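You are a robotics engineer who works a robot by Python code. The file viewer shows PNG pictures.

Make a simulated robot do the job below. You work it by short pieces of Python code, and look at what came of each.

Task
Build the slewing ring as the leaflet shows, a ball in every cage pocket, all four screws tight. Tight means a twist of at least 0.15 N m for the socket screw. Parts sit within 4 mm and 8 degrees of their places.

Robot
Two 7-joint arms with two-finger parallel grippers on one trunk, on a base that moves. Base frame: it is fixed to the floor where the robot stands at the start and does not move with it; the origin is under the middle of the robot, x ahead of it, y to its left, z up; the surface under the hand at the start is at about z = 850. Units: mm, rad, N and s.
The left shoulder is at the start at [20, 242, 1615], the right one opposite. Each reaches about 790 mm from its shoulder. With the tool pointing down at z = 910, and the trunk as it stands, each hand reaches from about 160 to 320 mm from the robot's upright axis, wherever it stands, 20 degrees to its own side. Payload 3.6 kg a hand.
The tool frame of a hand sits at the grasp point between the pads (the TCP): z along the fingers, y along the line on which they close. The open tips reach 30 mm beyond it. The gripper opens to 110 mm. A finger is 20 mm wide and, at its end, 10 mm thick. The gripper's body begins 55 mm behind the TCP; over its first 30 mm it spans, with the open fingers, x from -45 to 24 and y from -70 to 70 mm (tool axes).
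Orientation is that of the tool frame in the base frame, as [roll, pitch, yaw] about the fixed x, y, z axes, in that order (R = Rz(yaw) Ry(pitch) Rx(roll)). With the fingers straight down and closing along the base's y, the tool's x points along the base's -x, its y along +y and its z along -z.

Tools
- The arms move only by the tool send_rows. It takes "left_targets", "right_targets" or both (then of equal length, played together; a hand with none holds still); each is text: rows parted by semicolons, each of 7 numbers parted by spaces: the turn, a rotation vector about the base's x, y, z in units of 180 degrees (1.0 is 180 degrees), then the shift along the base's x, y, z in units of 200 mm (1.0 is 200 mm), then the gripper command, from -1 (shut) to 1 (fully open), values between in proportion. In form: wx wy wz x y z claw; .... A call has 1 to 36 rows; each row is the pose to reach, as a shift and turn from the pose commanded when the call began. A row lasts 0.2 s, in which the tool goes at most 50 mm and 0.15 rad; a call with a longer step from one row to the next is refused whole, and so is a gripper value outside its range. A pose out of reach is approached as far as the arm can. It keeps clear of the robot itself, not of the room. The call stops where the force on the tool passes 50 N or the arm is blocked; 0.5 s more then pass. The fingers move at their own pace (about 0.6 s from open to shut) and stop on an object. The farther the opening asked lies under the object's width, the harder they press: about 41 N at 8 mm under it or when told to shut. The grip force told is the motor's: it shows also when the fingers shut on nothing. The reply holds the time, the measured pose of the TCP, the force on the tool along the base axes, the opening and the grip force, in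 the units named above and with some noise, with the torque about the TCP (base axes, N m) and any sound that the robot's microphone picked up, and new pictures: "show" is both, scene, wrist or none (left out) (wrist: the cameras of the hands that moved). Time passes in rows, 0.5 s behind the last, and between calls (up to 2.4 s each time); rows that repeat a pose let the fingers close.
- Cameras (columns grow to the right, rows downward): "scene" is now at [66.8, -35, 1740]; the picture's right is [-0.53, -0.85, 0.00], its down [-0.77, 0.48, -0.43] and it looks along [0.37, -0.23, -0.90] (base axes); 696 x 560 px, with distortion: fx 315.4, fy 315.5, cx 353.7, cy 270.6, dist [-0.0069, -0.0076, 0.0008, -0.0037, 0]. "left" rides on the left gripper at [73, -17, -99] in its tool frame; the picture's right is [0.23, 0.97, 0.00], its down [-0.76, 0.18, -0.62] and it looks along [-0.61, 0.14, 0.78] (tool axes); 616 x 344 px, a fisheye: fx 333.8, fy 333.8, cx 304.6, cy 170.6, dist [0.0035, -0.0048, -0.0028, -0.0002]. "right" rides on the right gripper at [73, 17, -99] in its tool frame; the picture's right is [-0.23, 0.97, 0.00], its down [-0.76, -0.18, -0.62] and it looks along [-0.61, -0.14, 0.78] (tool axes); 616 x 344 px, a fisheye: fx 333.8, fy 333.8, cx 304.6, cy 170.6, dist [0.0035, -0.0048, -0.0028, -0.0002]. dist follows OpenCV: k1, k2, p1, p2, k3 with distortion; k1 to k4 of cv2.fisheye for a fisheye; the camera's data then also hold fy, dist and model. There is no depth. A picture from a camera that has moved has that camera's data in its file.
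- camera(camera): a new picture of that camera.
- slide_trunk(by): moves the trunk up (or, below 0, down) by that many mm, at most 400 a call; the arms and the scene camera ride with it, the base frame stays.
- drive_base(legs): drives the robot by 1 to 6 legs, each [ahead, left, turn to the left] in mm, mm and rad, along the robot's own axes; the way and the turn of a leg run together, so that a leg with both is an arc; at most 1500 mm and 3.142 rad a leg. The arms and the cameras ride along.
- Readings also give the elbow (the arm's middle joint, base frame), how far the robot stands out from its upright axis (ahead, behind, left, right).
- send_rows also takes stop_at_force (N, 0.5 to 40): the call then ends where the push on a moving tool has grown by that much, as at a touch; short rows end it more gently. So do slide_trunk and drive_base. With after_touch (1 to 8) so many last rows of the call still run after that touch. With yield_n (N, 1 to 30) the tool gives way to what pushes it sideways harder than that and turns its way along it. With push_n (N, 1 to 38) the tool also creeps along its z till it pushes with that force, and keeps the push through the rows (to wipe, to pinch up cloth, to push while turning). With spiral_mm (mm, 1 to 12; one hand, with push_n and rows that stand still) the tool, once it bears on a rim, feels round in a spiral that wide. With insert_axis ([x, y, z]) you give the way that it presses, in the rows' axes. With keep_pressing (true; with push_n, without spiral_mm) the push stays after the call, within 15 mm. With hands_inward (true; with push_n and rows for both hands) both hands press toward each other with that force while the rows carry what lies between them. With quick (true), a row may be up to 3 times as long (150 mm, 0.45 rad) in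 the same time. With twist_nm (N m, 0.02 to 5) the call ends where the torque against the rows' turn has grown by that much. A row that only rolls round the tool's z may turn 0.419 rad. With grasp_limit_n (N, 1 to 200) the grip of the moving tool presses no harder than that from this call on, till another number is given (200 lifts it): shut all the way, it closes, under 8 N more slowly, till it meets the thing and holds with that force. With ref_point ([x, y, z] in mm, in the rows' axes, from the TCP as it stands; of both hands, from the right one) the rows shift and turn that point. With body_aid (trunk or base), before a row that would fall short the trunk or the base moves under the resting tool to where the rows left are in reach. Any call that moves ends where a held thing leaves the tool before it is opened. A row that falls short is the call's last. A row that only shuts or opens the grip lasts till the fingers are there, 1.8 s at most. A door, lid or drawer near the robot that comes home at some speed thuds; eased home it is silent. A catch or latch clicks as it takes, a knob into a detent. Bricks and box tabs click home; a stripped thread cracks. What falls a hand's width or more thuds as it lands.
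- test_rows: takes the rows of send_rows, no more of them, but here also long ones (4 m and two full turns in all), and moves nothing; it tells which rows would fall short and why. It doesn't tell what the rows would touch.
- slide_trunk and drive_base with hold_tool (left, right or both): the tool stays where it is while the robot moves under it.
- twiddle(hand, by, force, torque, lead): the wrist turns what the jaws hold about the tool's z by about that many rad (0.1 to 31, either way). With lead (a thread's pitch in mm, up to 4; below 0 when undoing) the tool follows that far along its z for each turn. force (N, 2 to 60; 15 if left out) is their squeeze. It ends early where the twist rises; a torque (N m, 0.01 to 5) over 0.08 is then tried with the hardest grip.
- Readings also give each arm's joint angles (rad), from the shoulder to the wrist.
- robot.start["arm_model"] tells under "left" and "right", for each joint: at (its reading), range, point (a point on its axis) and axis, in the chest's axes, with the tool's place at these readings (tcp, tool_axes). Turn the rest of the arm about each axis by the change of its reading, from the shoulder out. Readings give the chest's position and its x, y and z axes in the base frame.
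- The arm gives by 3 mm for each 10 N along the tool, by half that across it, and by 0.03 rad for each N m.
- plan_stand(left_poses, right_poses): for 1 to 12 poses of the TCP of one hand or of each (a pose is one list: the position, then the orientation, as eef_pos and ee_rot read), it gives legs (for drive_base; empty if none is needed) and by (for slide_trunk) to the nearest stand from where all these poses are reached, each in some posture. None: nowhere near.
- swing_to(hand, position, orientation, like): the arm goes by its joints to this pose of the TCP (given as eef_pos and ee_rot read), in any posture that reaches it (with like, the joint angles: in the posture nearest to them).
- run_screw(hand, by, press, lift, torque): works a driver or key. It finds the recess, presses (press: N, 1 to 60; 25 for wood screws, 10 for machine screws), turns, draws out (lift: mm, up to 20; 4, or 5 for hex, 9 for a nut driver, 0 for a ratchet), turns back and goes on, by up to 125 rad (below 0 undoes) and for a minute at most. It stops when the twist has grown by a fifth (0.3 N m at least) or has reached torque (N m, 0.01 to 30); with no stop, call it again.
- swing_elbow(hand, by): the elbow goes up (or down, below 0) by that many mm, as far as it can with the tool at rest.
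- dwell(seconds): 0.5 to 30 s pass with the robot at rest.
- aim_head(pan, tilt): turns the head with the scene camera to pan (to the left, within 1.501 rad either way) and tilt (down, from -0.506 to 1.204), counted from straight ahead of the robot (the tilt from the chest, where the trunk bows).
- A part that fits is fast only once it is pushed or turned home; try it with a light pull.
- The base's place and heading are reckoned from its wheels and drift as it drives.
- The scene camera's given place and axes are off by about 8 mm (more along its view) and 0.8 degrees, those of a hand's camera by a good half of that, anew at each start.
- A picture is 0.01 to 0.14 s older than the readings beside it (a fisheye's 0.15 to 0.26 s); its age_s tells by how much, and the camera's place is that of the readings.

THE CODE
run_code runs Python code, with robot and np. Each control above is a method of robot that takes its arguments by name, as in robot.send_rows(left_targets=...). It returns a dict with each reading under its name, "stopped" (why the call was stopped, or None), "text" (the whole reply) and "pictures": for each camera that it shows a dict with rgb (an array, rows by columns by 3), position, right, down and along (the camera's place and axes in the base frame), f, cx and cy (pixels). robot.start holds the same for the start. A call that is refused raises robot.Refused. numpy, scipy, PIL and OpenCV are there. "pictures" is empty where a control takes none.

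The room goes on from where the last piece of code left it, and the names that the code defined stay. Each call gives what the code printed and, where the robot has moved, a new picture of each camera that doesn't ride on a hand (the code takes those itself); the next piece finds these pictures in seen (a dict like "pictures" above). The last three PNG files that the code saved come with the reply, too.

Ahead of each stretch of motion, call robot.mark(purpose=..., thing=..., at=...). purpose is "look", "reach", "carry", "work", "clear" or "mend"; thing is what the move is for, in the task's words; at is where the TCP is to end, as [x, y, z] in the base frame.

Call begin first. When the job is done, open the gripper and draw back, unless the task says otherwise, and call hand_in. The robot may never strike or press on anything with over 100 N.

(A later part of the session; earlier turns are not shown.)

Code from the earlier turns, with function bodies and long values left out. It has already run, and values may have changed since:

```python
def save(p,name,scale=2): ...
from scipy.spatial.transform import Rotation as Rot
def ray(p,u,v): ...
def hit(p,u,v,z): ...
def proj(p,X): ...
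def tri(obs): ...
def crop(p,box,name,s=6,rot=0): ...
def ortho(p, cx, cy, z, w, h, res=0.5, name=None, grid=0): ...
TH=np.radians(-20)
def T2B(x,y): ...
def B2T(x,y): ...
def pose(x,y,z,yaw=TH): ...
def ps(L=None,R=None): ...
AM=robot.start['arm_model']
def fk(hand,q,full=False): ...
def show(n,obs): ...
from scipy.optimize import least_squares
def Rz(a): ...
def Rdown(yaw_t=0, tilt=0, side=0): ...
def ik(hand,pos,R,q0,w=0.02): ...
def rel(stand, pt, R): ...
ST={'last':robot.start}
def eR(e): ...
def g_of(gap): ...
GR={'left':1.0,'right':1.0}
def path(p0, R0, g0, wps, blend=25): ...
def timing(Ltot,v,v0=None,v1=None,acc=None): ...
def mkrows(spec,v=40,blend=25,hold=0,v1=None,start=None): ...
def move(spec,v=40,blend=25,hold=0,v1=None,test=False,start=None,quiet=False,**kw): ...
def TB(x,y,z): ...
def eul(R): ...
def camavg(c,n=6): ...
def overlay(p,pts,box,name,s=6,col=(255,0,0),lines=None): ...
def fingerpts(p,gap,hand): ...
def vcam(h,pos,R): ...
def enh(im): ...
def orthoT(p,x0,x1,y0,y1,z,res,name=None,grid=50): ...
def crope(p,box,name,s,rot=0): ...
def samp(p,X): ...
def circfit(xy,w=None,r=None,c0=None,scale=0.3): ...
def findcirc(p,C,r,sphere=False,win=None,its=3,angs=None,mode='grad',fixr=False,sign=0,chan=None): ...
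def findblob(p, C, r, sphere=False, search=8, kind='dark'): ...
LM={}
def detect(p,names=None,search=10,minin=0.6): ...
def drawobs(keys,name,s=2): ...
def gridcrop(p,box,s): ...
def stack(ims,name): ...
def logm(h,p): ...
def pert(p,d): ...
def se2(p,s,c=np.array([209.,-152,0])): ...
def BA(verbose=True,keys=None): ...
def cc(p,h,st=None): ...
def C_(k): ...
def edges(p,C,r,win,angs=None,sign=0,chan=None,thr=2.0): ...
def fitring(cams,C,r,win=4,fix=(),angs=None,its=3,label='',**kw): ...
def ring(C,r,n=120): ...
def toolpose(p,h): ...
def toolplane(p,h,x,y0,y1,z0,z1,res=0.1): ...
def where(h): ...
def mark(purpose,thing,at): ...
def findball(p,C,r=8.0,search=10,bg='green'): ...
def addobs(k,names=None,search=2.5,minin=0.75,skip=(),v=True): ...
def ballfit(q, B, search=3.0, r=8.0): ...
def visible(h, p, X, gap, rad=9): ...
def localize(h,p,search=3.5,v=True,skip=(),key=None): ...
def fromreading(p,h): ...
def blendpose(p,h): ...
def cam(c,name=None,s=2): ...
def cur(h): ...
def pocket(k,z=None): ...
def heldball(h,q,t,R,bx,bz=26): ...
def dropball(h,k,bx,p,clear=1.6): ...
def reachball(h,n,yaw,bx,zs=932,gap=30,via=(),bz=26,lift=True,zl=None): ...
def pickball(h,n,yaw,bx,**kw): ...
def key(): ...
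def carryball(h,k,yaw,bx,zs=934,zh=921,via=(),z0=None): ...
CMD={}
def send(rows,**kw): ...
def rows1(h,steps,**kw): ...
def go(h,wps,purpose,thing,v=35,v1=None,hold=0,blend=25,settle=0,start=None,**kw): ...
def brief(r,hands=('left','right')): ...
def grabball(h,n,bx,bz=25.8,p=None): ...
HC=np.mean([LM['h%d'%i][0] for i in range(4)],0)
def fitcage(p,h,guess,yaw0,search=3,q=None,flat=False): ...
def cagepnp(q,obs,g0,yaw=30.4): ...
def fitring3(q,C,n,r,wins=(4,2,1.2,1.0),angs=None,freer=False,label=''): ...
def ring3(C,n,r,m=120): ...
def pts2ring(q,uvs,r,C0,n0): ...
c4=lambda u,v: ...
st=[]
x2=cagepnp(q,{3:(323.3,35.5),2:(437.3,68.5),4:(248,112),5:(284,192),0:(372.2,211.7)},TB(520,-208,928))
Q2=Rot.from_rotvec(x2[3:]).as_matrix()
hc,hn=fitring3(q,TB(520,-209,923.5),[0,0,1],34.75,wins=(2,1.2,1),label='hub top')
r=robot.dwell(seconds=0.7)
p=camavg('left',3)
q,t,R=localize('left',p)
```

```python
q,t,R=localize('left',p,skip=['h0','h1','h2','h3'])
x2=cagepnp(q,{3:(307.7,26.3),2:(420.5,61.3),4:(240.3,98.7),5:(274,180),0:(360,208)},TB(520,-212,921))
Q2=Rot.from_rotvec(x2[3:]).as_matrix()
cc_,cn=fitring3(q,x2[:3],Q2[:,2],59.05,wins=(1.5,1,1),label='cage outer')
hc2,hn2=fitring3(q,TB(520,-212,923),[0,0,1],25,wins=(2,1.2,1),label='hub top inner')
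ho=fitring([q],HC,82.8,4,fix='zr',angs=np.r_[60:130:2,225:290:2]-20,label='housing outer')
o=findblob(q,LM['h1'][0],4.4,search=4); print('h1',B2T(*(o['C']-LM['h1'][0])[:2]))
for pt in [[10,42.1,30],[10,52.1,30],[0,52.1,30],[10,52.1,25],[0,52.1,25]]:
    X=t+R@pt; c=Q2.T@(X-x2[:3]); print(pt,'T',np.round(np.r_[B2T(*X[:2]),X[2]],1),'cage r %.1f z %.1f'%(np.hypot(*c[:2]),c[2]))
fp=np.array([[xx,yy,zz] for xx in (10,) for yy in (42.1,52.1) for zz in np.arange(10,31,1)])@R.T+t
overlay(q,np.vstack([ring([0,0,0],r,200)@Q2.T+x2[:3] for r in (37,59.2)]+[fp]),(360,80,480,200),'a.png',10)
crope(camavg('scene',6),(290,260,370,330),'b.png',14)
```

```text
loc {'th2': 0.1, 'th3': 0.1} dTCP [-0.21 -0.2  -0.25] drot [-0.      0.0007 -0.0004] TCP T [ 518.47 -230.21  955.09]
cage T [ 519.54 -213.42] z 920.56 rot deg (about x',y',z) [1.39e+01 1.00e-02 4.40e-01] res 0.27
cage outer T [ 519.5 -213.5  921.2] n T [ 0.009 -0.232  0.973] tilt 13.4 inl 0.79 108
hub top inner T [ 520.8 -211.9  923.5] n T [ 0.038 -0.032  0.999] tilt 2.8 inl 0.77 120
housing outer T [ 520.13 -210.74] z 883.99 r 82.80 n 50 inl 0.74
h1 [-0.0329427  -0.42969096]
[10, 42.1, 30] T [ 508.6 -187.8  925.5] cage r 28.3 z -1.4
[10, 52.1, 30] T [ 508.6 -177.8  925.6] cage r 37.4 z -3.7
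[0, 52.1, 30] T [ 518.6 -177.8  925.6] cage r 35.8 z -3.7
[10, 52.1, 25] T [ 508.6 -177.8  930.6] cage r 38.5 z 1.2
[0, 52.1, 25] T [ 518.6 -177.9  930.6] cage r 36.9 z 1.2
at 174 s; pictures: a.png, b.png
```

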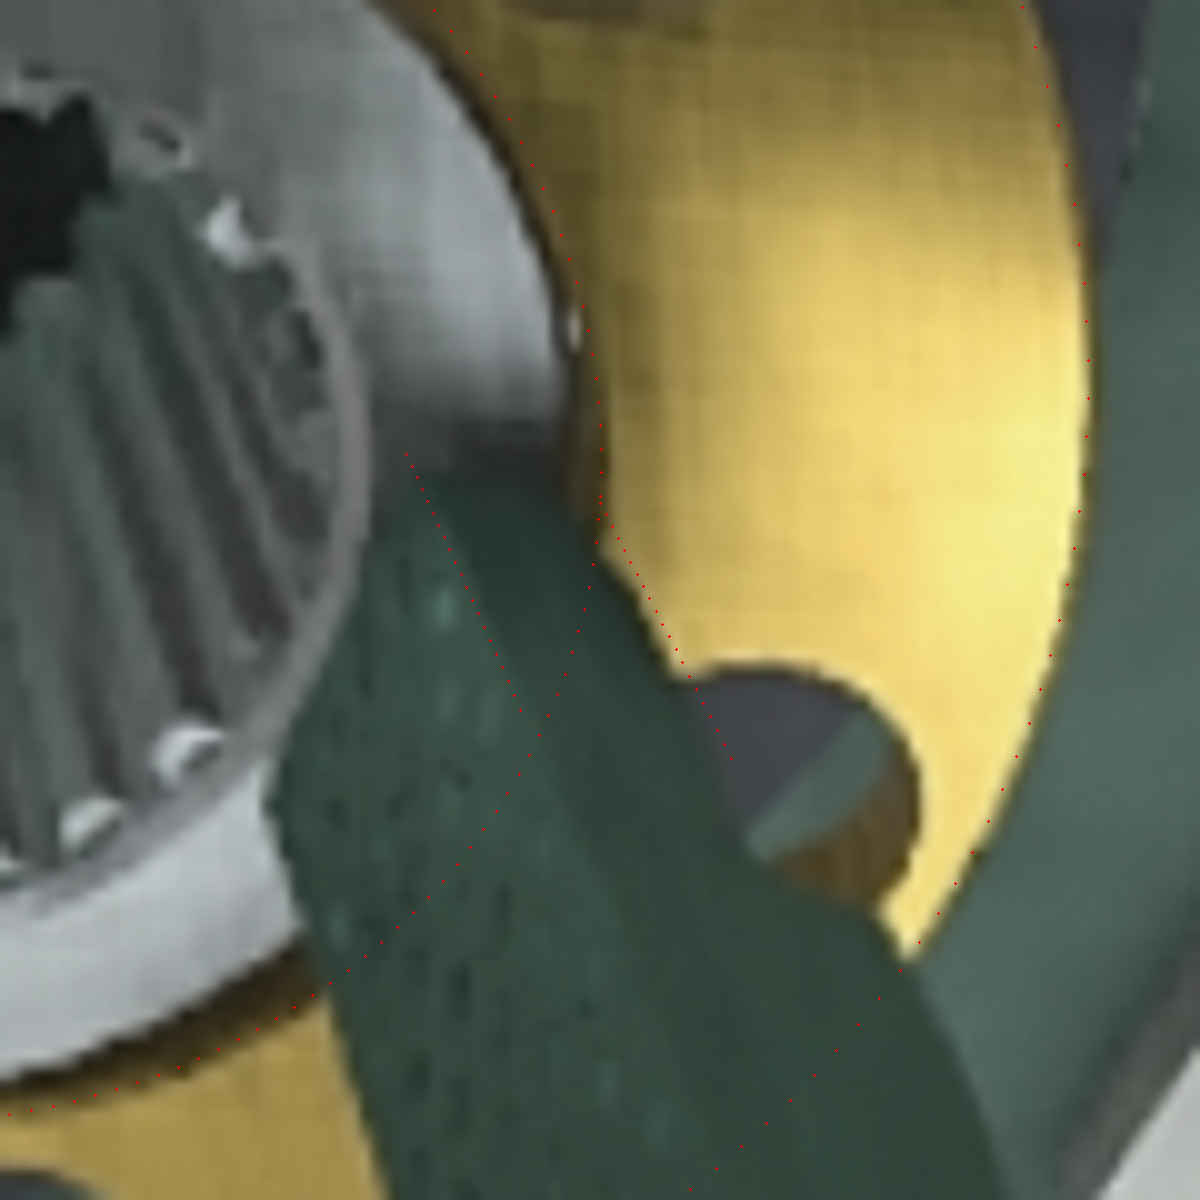

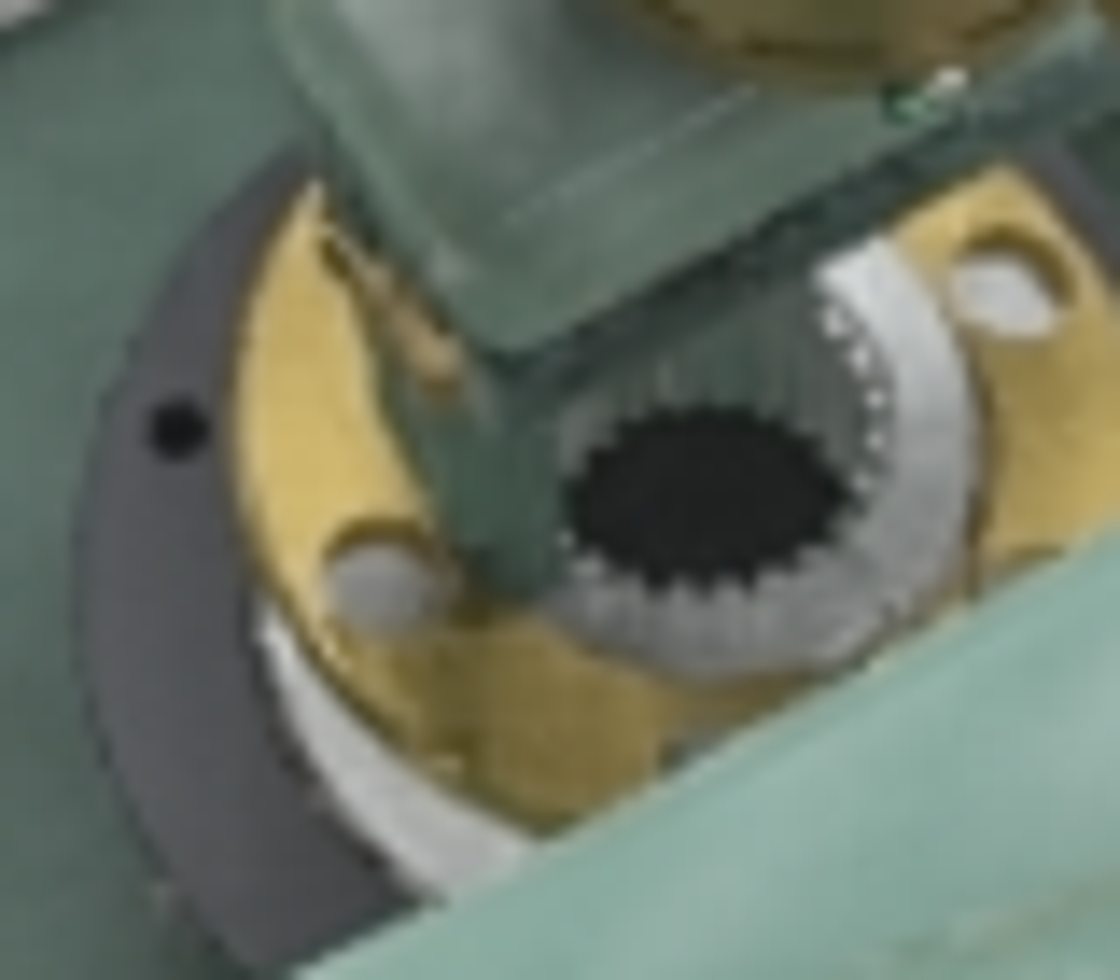

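```python
t,R=cur('left'); mark('mend','upper cage',t+np.r_[T2B(0,-3),3.5])
rows1('left',[(*T2B(0,-0.5),1.5,84),(*T2B(0,-1.5),3,84),(*T2B(0,-3),3.5,84)])
r=robot.dwell(seconds=0.7); ST['last']=r; brief(r,['left'])
p=camavg('left',3); save(p,'left.png'); q,t,R=localize('left',p,skip=['h0','h1','h2','h3'])
cc_,cn=fitring3(q,cc_,cn,59.05,wins=(4,2,1,1),label='cage outer')
hc2,hn2=fitring3(q,hc2,[0,0,1],25,wins=(2,1.2,1),label='hub top inner')
```

```text
err T [ 0.6  3.2 -1.3] len 5
left T [ 519.8 -231.1  957.1] ypr [0.  0.1 0.4] F_T [-1.4  7.9 -5.2] M_T [-0.01  0.04  0.04] gap 84.7 gf 3.7 q [ 1.08 -0.27 -1.65  1.42  1.66 -1.92  2.34] t 175.0
left T [ 519.7 -231.3  957.3] ypr [0.  0.1 0.4] F_T [-0.5  8.4 -4.5] M_T [-0.06  0.02  0.06] gap 84.7 gf 3.9 q [ 1.08 -0.27 -1.65  1.42  1.66 -1.92  2.35] t 175.7
loc {'th2': 0.1, 'th3': 0.1} dTCP [ 0.46 -0.23 -0.45] drot [-0.0004  0.0002 -0.0006] TCP T [ 518.98 -231.03  956.55]
cage outer T [ 520.  -213.7  922.1] n T [ 0.024 -0.253  0.967] tilt 14.7 inl 0.81 109
hub top inner T [ 521.  -211.6  923.1] n T [ 0.016 -0.036  0.999] tilt 2.3 inl 0.79 119
at 176 s; pictures: scene, left.png
```

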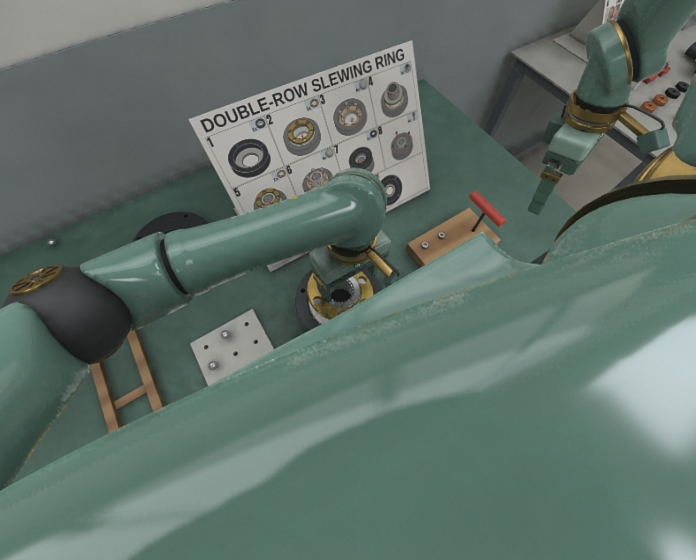

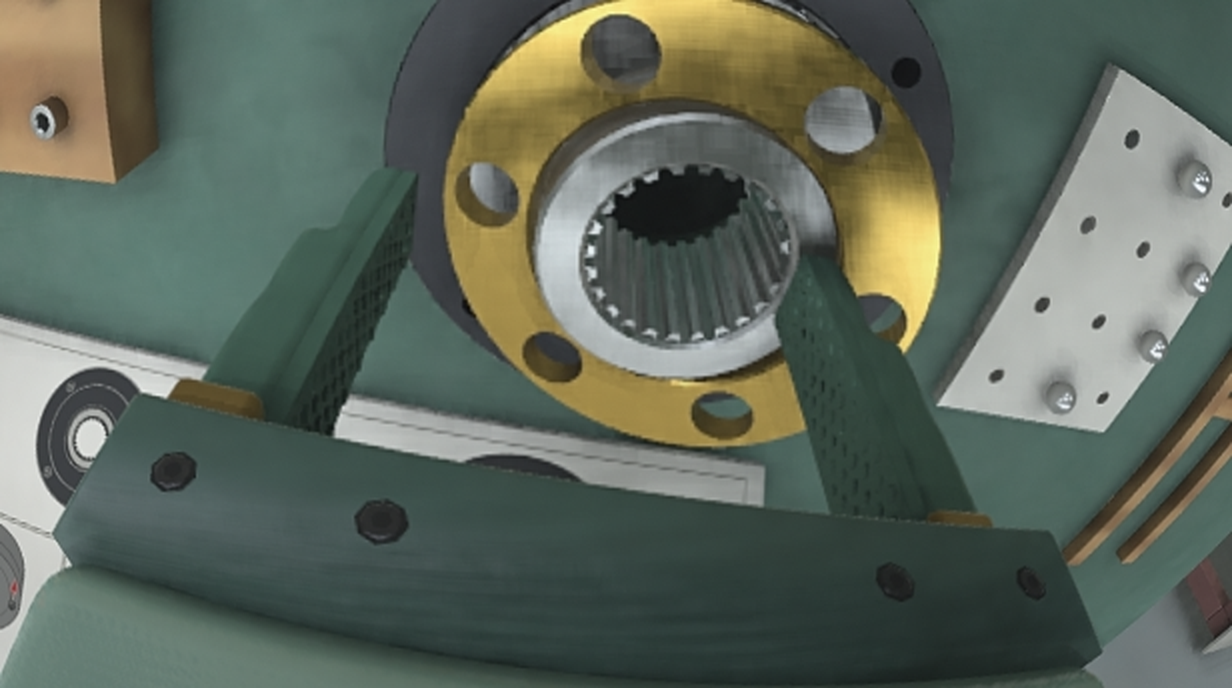

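```python
t,R=cur('left'); mark('mend','upper cage',t)
rows1('left',[(0,0,-0.8,92.5)])
t,R=cur('left'); Hk=t+R@[0,56.2,28]; ax=np.r_[T2B(1,0),0]; w=[]
for a in np.radians([4.7,9.4,14]):
    Q=Rot.from_rotvec(ax*a).as_matrix(); w.append((Hk+Q@(t-Hk),Q@R,GR['left']))
go('left',w,'mend','upper cage',v=9,blend=2,settle=0.6)
p=camavg('left',3); save(p,'left.png'); q,t,R=localize('left',p,skip=['h0','h1','h2','h3'])
cc_,cn=fitring3(q,cc_,cn,59.05,wins=(4,2,1,1),label='cage outer')
print('cage centre in tool',R.T@(cc_-t),'normal in tool',R.T@cn)
```

```text
err T [ 0.2 -0.4 -0.6] len 1
left T [ 519.4 -234.6  957. ] ypr [-0.1  0.1  0.4] F_T [ 0.5  0.1 -1.9] M_T [-0.1  -0.02  0.02] gap 92.2 gf 0.0 q [ 1.08 -0.28 -1.65  1.41  1.66 -1.92  2.34] t 177.5
NOT MOVED: left hand would fall short: row 9, 10 (row 9: joint 2 at its end (1 is at the shoulder); short by 3.0 mm and 0.052 rad; no clear posture reaches the last pose from here; it does with the base -71.0 mm ahead and -71.0 to the left; it does with the tool turned by [-0.244, 0.087, 0.0] rad about the base axes; with body_aid the robot looks for a place from which the rows are in reach)
Traceback (most recent call last):
  File "code77", line 7, in <module>
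    go('left',w,'mend','upper cage',v=9,blend=2,settle=0.6)
    ~~^^^^^^^^^^^^^^^^^^^^^^^^^^^^^^^^^^^^^^^^^^^^^^^^^^^^^
  File "code54", line 22, in go
    if 'every row' not in t['text']: print('NOT MOVED:',t['text']); raise RuntimeError('reach')
                                                                    ^^^^^^^^^^^^^^^^^^^^^^^^^^^
RuntimeError: reach
at 178 s; pictures: scene
```

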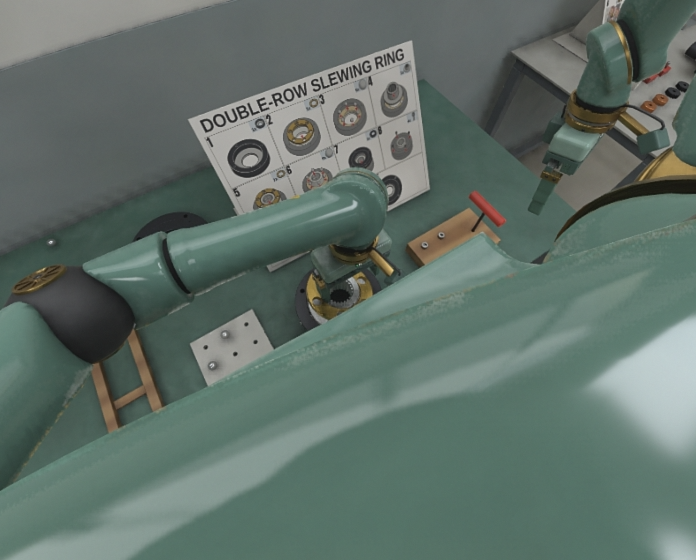

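```python
def chest():
    r=ST['last']; return np.array(r['chest position'],float),np.array(r['chest axes'],float).T
def tochest(p,R):
    c,Rc=chest(); return Rc.T@(p-c),Rc.T@R
q0=np.array(ST['last']['left_joint angles']); print(q0,ST['last']['left_elbow'])
def selfmotion(h,p,R,q0,j=2,vals=None):
    lo,hi=np.array(AM[h]['range']).T; pc,Rc_=tochest(p,R); c,Rc=chest()
    for v in vals:
        f=lambda q:np.r_[(fk(h,q)[0]-pc)/100,Rot.from_matrix(fk(h,q)[1]@Rc_.T).as_rotvec(),q[j]-v]
        s=least_squares(f,q0); e=c+Rc@fk(h,s.x,True)[2][3]; print(np.round(s.x,2),'elbow T',np.round(np.r_[B2T(*e[:2]),e[2]]),'res %.3f'%np.abs(s.fun).max())
selfmotion('left',w[-1][0],w[-1][1],q0,vals=[-1.2,-1.4,-1.6,-1.8,-2.0,-2.2])
```

```text
[ 1.079 -0.278 -1.648  1.412  1.66  -1.916  2.339] [525.5, -134.3, 1166.2]
[ 0.61 -0.52 -1.2   1.08  1.37 -2.63  2.37] elbow T [ 433.  -11. 1103.] res 0.000
[ 0.79 -0.48 -1.4   1.08  1.58 -2.46  2.4 ] elbow T [ 4.690e+02 -1.000e+00  1.123e+03] res 0.000
[ 0.97 -0.47 -1.6   1.08  1.73 -2.24  2.38] elbow T [4.980e+02 1.000e+00 1.153e+03] res 0.000
[ 1.15 -0.49 -1.8   1.08  1.88 -2.    2.32] elbow T [ 518.   -4. 1189.] res 0.000
[ 1.33 -0.54 -2.    1.08  2.04 -1.76  2.24] elbow T [ 527.  -16. 1229.] res 0.000
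[ 1.5  -0.62 -2.2   1.08  2.23 -1.53  2.13] elbow T [ 523.  -35. 1268.] res 0.000
at 178 s; pictures: none, as the robot has not moved
```

```python
t,R=cur('left'); mark('mend','upper cage',t)
r=robot.drive_base(legs=[[0,-80,0]],hold_tool='left'); ST['last']=r; CMD.clear(); brief(r); print(r['robot x, y, heading'],r['chest position'])
r=robot.dwell(seconds=0.6); ST['last']=r; brief(r,['left'])
p=camavg('left',3); save(p,'left.png'); q,t,R=localize('left',p,search=5,skip=['h0','h1','h2','h3'])
cc_,cn=fitring3(q,cc_,cn,59.05,wins=(4,2,1,1),label='cage outer')
hc2,hn2=fitring3(q,hc2,[0,0,1],25,wins=(3,1.2,1),label='hub top inner')
```

```text
left T [ 519.1 -234.4  957.4] ypr [-0.2  0.1  0.1] F_T [-0.5  2.7 -2.9] M_T [-0.07 -0.01  0.04] gap 92.5 gf 2.3 q [ 1.12 -0.02 -1.68  1.75  1.67 -1.92  2.42] t 179.7
right T [ 452.8 -679.5 1052.4] ypr [14.8 10.  -0.1] F_T [-0.6 -0.   0.4] M_T [ 0.02  0.01 -0.02] gap 109.9 gf 0.0 q [-0.52  2.55 -0.76  2.11 -0.5   0.37  2.25] t 179.7
[178.4, -227.0, -0.362] [200.5, -236.6, 1317.9]
left T [ 518.  -232.8  957. ] ypr [-0.2  0.   0.2] F_T [1.  0.6 0.5] M_T [-0.02 -0.04 -0.01] gap 92.1 gf 0.3 q [ 1.12 -0.02 -1.68  1.75  1.67 -1.92  2.42] t 180.3
loc {'th2': 0.0, 'th3': 0.0} dTCP [ 0.73 -0.94 -0.58] drot [-0.0011  0.0001 -0.0009] TCP T [ 518.16 -233.77  956.38]
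cage outer T [ 519.4 -212.8  921.8] n T [ 0.022 -0.247  0.969] tilt 14.4 inl 0.82 110
hub top inner T [ 520.7 -210.5  922.6] n T [ 0.02  -0.03   0.999] tilt 2.1 inl 0.85 120
at 180 s; pictures: scene, left.png
```

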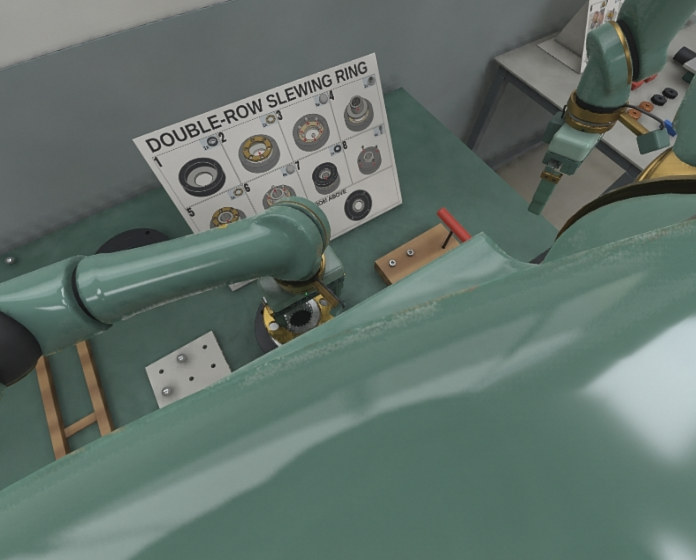

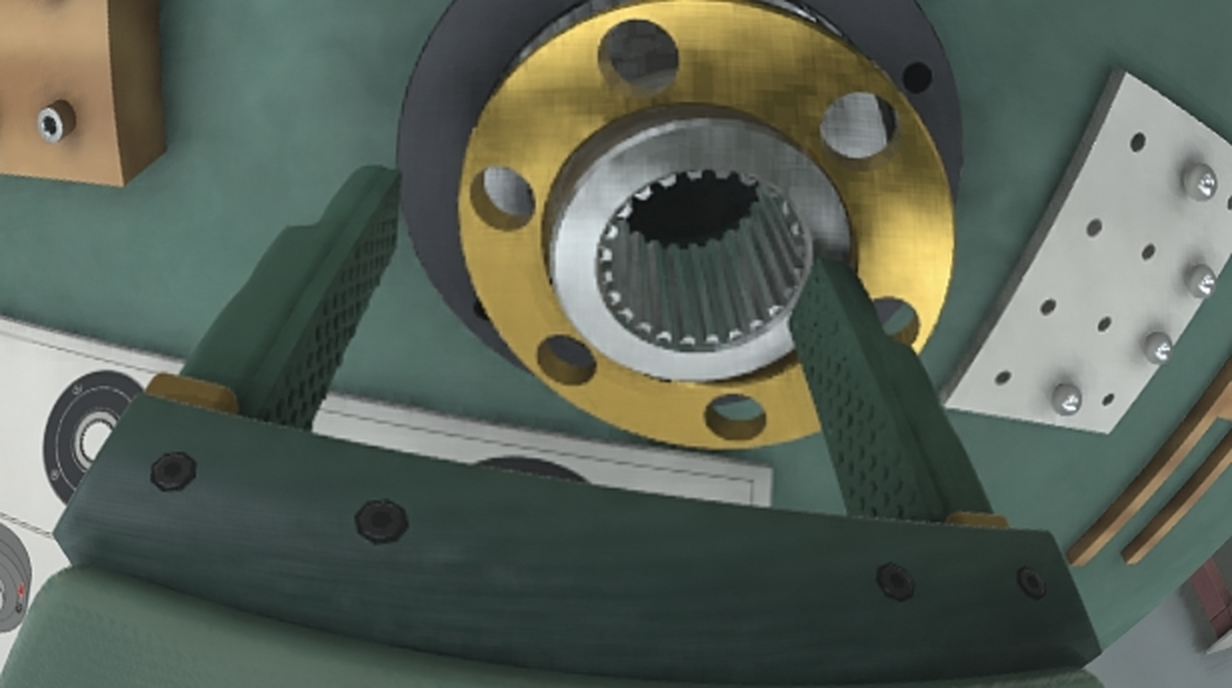

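```python
t,R=cur('left'); Hk=t+R@[0,56.1,28]; w=[]
for a in np.radians([5,10,15]):
    Q=Rot.from_rotvec(ax*a).as_matrix(); w.append((Hk+Q@(t-Hk),Q@R,GR['left']))
go('left',w,'mend','upper cage',v=9,blend=2,settle=0.6)
p=camavg('left',3); save(p,'left.png'); q,t,R=localize('left',p,skip=['h0','h1','h2','h3'])
cc_,cn=fitring3(q,cc_,cn,59.05,wins=(4,2,1,1),label='cage outer')
print('cage centre in tool',R.T@(cc_-t),'normal in tool',R.T@cn)
```

```text
err T [ 1.1 -0.1  1. ] len 16
   settled err T [ 1.3 -0.3  0.8]
left T [ 518.7 -238.4  942.3] ypr [-0.2  0.2 15.3] F_T [ 0.4 -0.6  3.9] M_T [ 0.19 -0.   -0.05] gap 92.2 gf 0.0 q [ 1.18 -0.21 -1.8   1.49  1.9  -2.07  2.49] t 183.3
loc {'th2': 0.1, 'th3': 0.1} dTCP [ 0.31 -0.82 -0.02] drot [-0.0008 -0.0005 -0.0002] TCP T [ 518.32 -239.18  942.  ]
cage outer T [ 519.6 -213.1  921.8] n T [ 0.049 -0.267  0.962] tilt 15.8 inl 0.82 120
cage centre in tool [-1.20019893 19.85234785 26.40696602] normal in tool [-0.04700638 -0.00391936 -0.9988869 ]
at 183 s; pictures: scene, left.png
```

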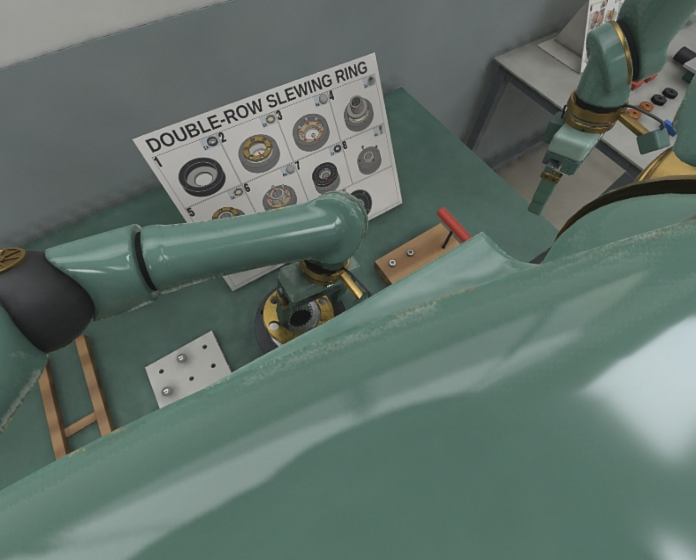

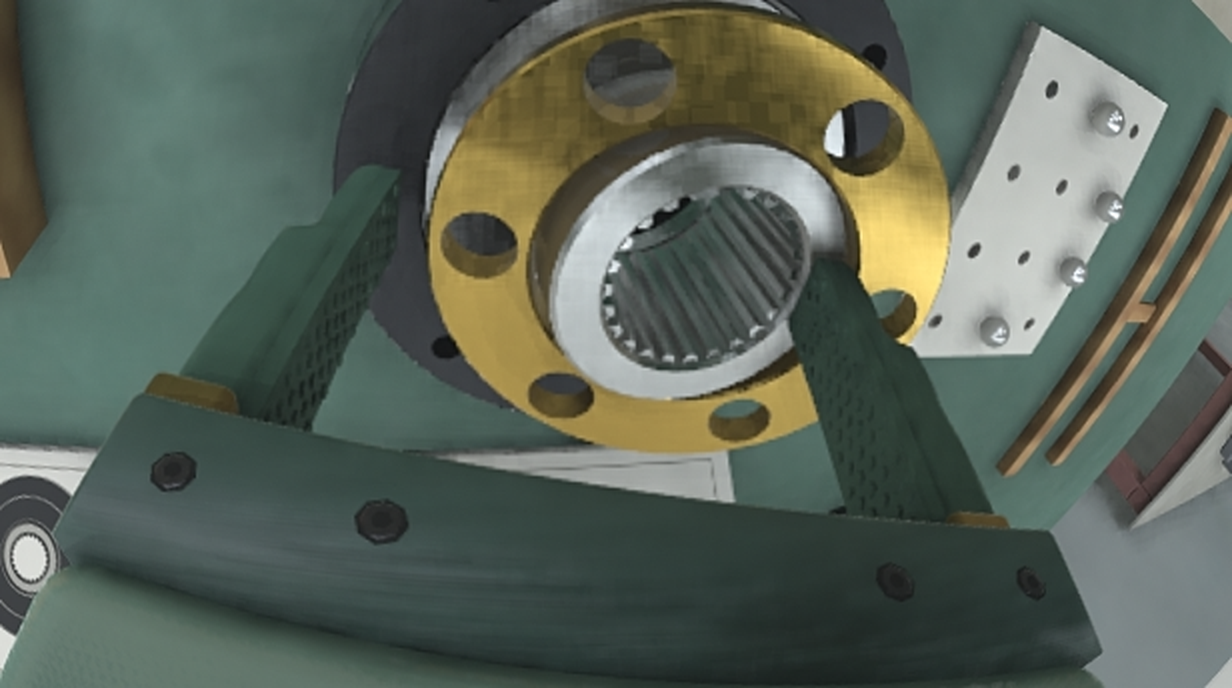

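```python
t,R=cur('left'); d=R@[0,2.0,0]+[0,0,0.8]; mark('mend','upper cage',t+d)
rows1('left',[(*d,86),(*d,75)])
r=robot.dwell(seconds=1.0); ST['last']=r; brief(r,['left'])
p=camavg('left',3); save(p,'left.png'); q,t,R=localize('left',p,skip=['h0','h1','h2','h3'])
cc_,cn=fitring3(q,cc_,cn,59.05,wins=(4,2,1,1),label='cage outer')
print('cage centre in tool',R.T@(cc_-t),'normal in tool',R.T@cn)
```

```text
err T [ 2.  -2.  -0.8] len 2
left T [ 519.4 -238.2  942. ] ypr [-0.2  0.2 15.3] F_T [-0.1  0.9  0.7] M_T [-0.    0.01 -0.01] gap 74.9 gf 0.0 q [ 1.18 -0.21 -1.8   1.49  1.91 -2.07  2.49] t 184.0
left T [ 519.5 -238.6  942. ] ypr [-0.2  0.2 15.3] F_T [0.2 0.5 0.1] M_T [0.04 0.03 0.  ] gap 74.9 gf 0.1 q [ 1.18 -0.21 -1.8   1.49  1.91 -2.07  2.49] t 185.0
loc {'th2': 0.0, 'th3': 0.0} dTCP [0.02 0.16 0.3 ] drot [ 0.0004 -0.     -0.0001] TCP T [ 518.19 -237.73  942.39]
cage outer T [ 517.3 -213.5  922.6] n T [ 0.05  -0.184  0.982] tilt 11.0 inl 0.52 110
cage centre in tool [ 0.85974818 18.12038964 25.50080626] normal in tool [-0.04727088  0.08331937 -0.9954011 ]
at 185 s; pictures: scene, left.png
```

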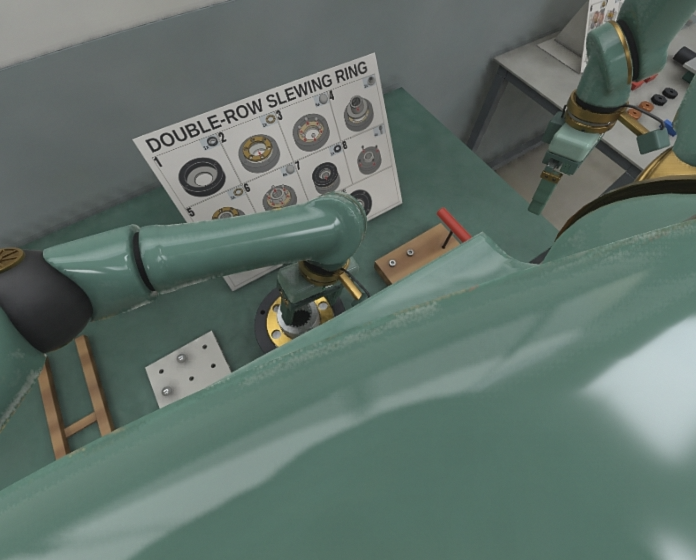

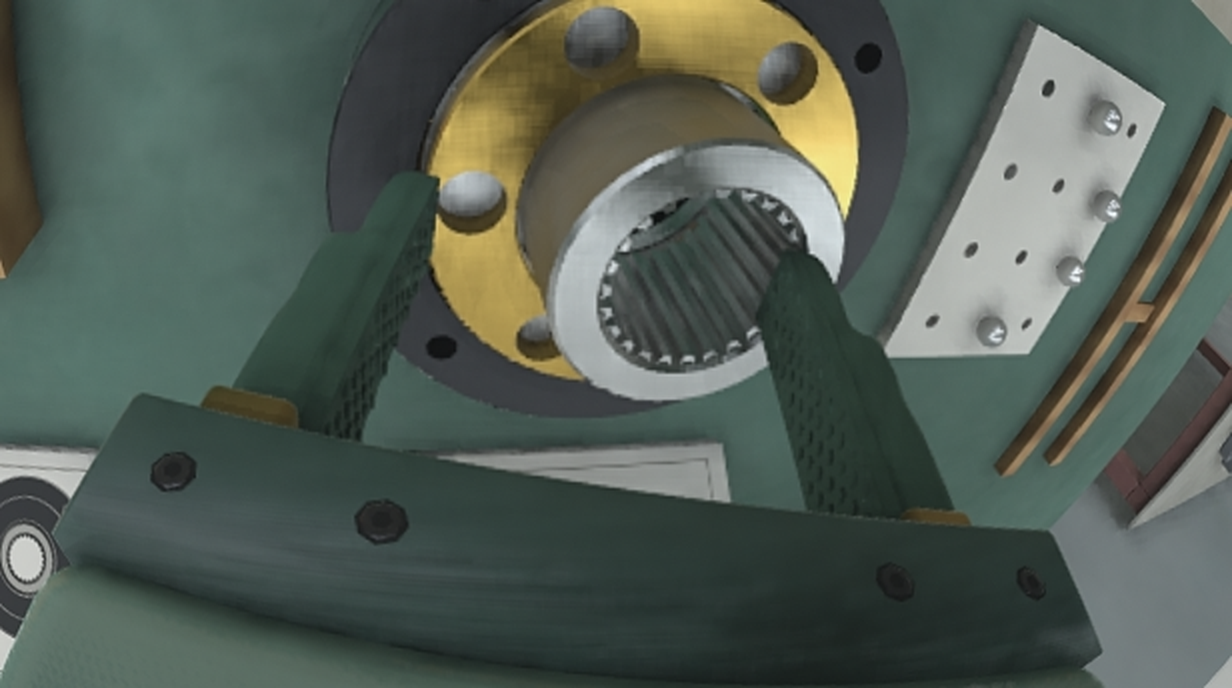

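```python
p=camavg('left',4); save(p,'l.png',2); s=camavg('scene',4); save(s,'s.png',2)
```

```text
at 185 s; pictures: l.png, s.png
```

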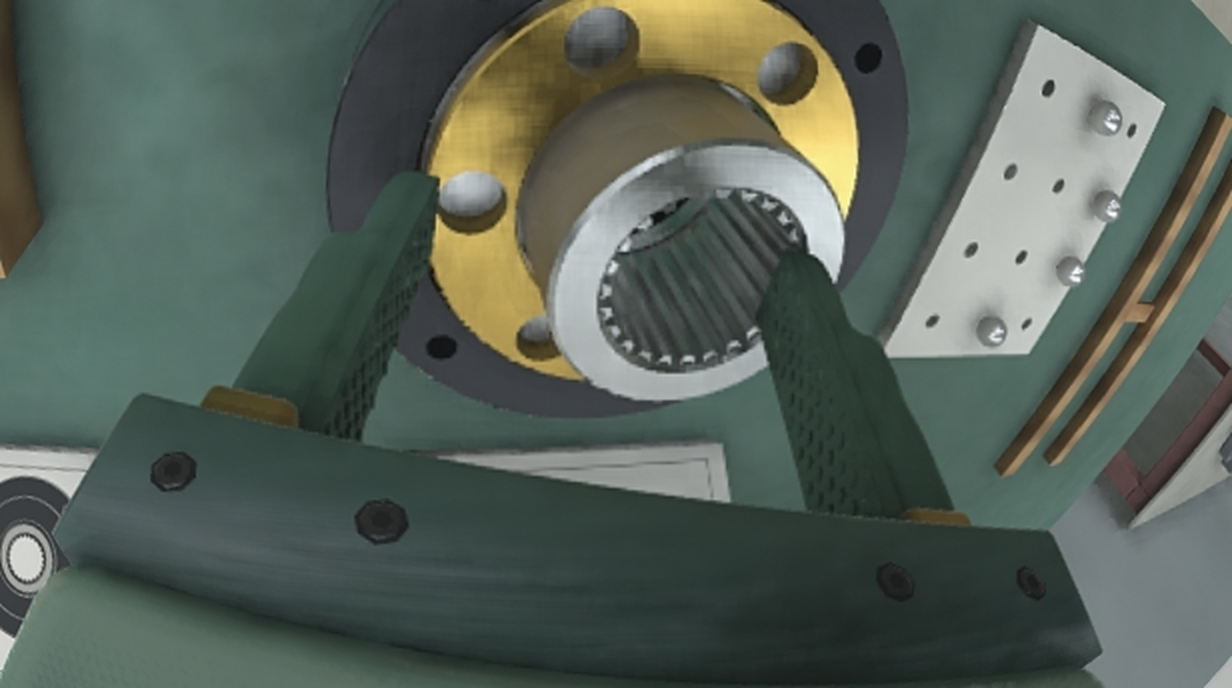

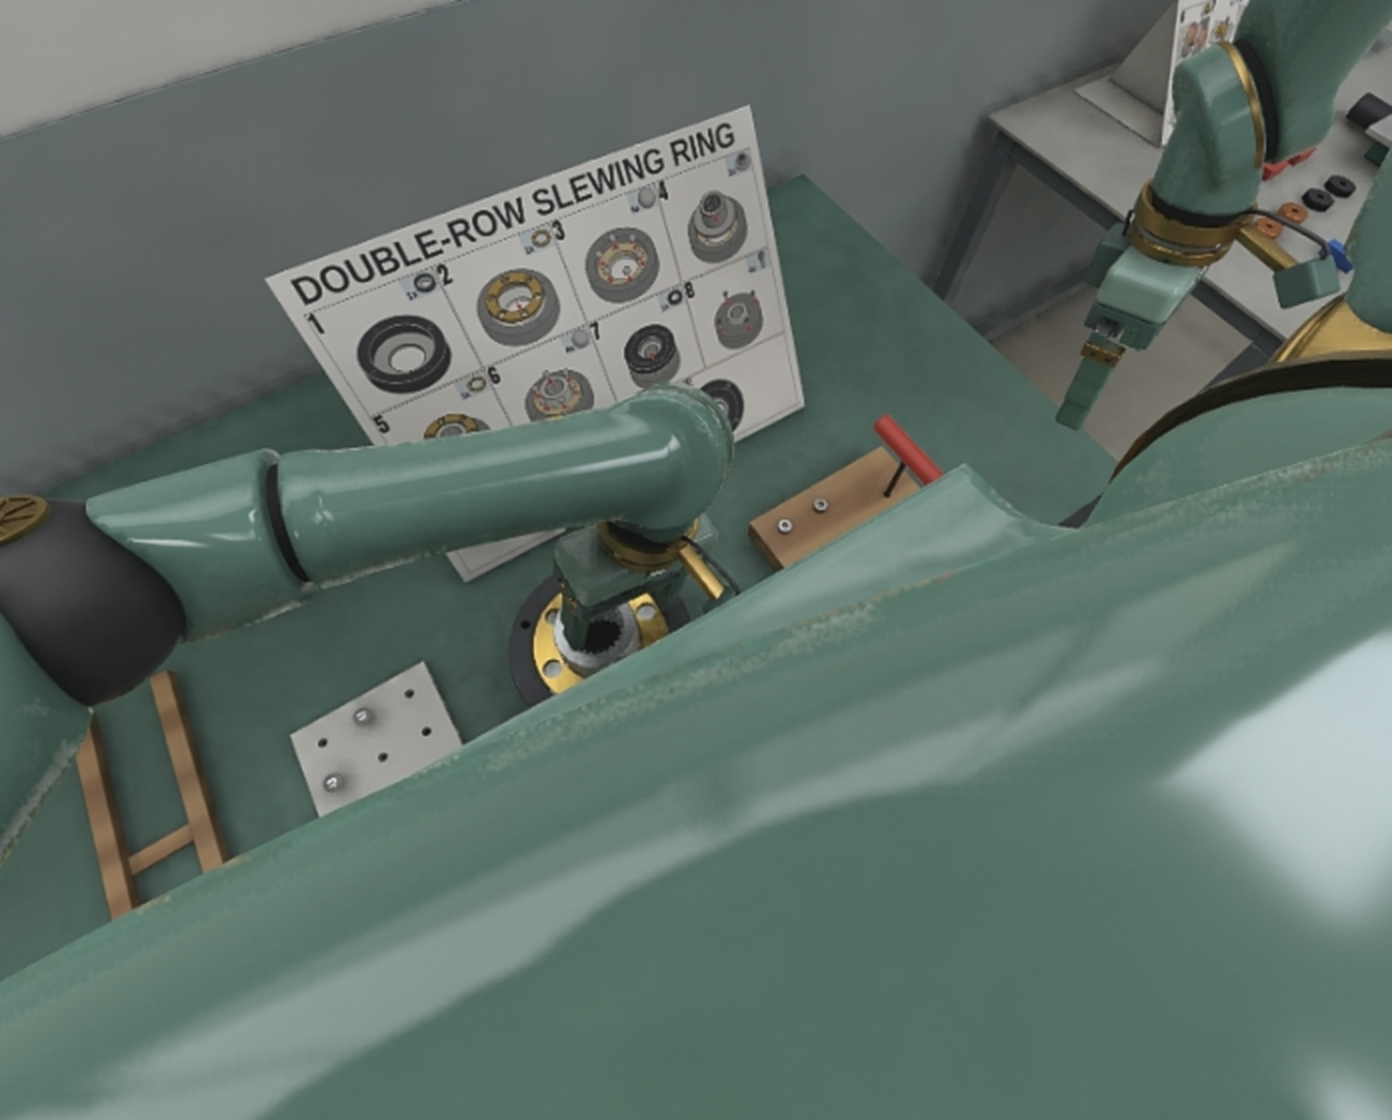

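```python
q,t,R=localize('left',p,skip=('h0','h1','h2','h3'))
for n in ['h0','h1','h2','h3']:
    X=LM[n][0]
    if not visible('left',p,X,74.9,4): print(n,'hidden'); continue
    o=findblob(q,X,LM[n][1],search=4)
    if o: print(n,'T was',np.round(B2T(*X[:2]),1),'now',np.round(B2T(*o['C'][:2]),1),o['r'],o['inl'])
H=TB(520.2,-210.7,884)
a=fitring([q],H,83,win=3,fix='zr',label='housing OD')
C,n=fitring3(q,TB(520,-211,922.5),[0,0,1],35,label='neck top')
C2,n2=fitring3(q,TB(520,-211,888.8),[0,0,1],60,label='cage OD')
for y in [24,30,36]:
    x=fitcage(p,'left',TB(520,-211,888.8),y,search=5,q=q)
overlay(q,np.r_[ring(TB(520.2,-210.7,884),83),ring(TB(520.2,-210.7,884),61.5),ring(C2,60),ring(C,35)],(140,0,480,230),'o.png',4)
```

```text
loc {'th2': 0.0, 'th3': 0.0} dTCP [0.01 0.15 0.31] drot [ 0.0004 -0.0001 -0.0001] TCP T [ 518.19 -237.74  942.4 ]
h0 T was [ 570.6 -158.9] now [ 570.  -161.8] 3.915645200514837 0.4583333333333333
h1 T was [ 468.8 -159.6] now [ 468.7 -158.6] 4.485452431629186 1.0
h3 T was [ 571.6 -260.7] now [ 571.4 -260. ] 4.444545666080291 0.9791666666666666
housing OD T [ 519.61 -209.62] z 884.00 r 83.00 n 58 inl 0.59
neck top T [ 520.  -208.3  922.8] n T [-0.025  0.001  1.   ] tilt 1.5 inl 0.68 120
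cage OD T [ 518.9 -210.6  889.1] n T [-0.023 -0.048  0.999] tilt 3.1 inl 0.63 101
cage: too few pockets 1
cage: too few pockets 1
cage: too few pockets 1
at 185 s; pictures: o.png
```

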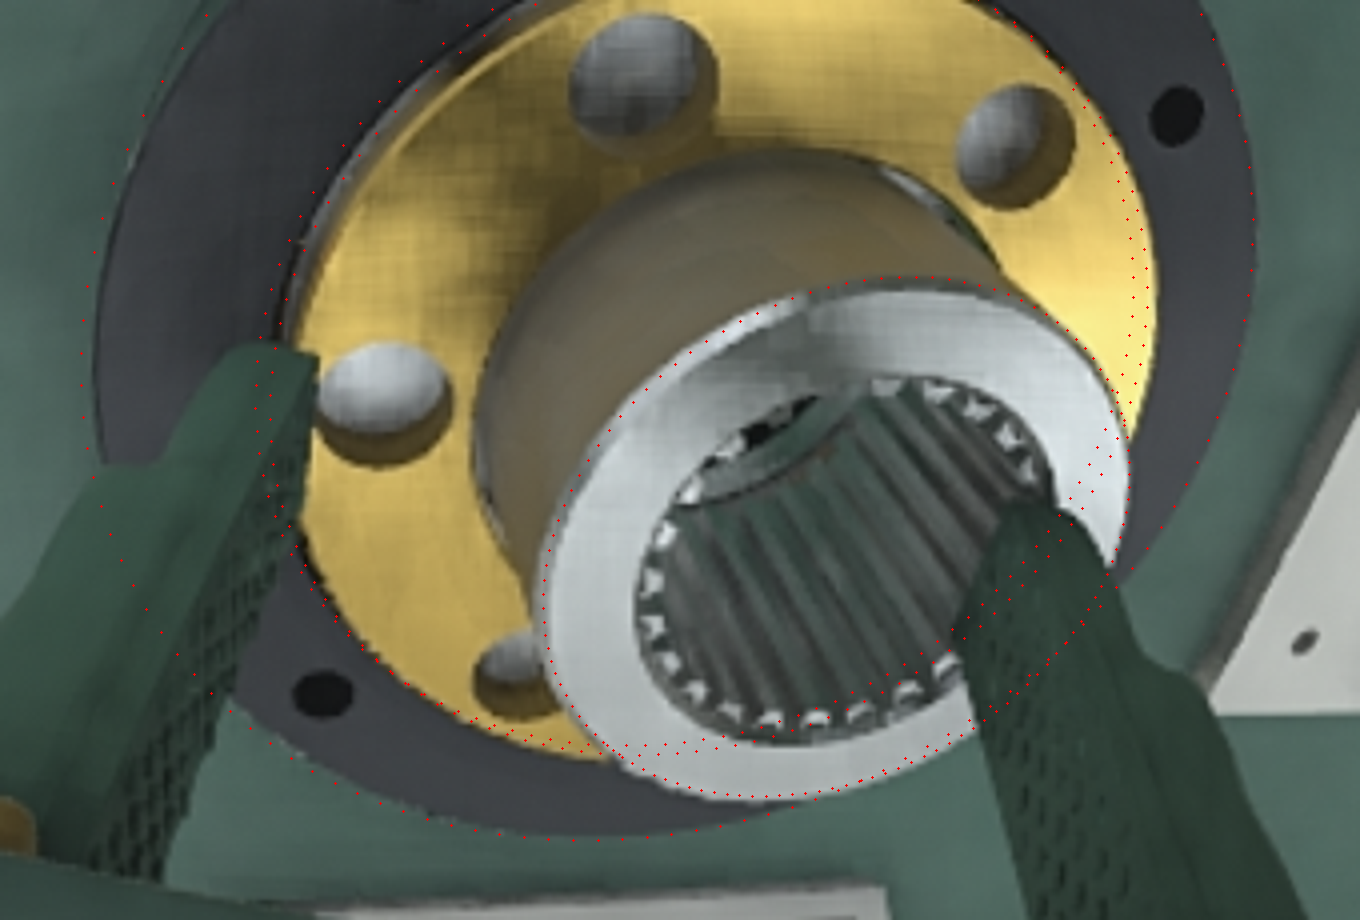

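```python
obs={2:(393.4,36.4),3:(300.6,20.9),4:(235.6,100.6),5:(270.5,168.4)}
x=cagepnp(q,obs,TB(520,-210,888.8))
Q=Rot.from_rotvec(x[3:]).as_matrix()
pts=[]
for k in range(6):
    a=TH+np.radians(30.4+60*k); c=x[:3]+Q@(48*np.array([np.cos(a),np.sin(a),0])); pts.append(c+(ring([0,0,0],8.45,30))@Q.T)
pts.append(x[:3]+ring([0,0,0],59)@Q.T); pts.append(x[:3]+ring([0,0,0],37)@Q.T)
overlay(q,np.concatenate(pts),(190,0,450,200),'o.png',5)
for k,uv in obs.items():
    X=hit(q,*uv,888.8); d=np.array(B2T(*X[:2]))-[519.9,-209.8]; print(k,np.round(B2T(*X[:2]),1),np.hypot(*d).round(1),np.degrees(np.arctan2(d[1],d[0])).round(1))
```

```text
cage T [ 519.54 -209.47] z 890.85 rot deg (about x',y',z) [-0.67 -0.06  0.6 ] res 0.65
2 [ 477.7 -185. ] 48.9 149.5
3 [ 479.  -233.6] 47.3 -149.8
4 [ 521.7 -256.8] 47.0 -87.8
5 [ 563.6 -232.3] 49.1 -27.3
at 185 s; pictures: o.png
```

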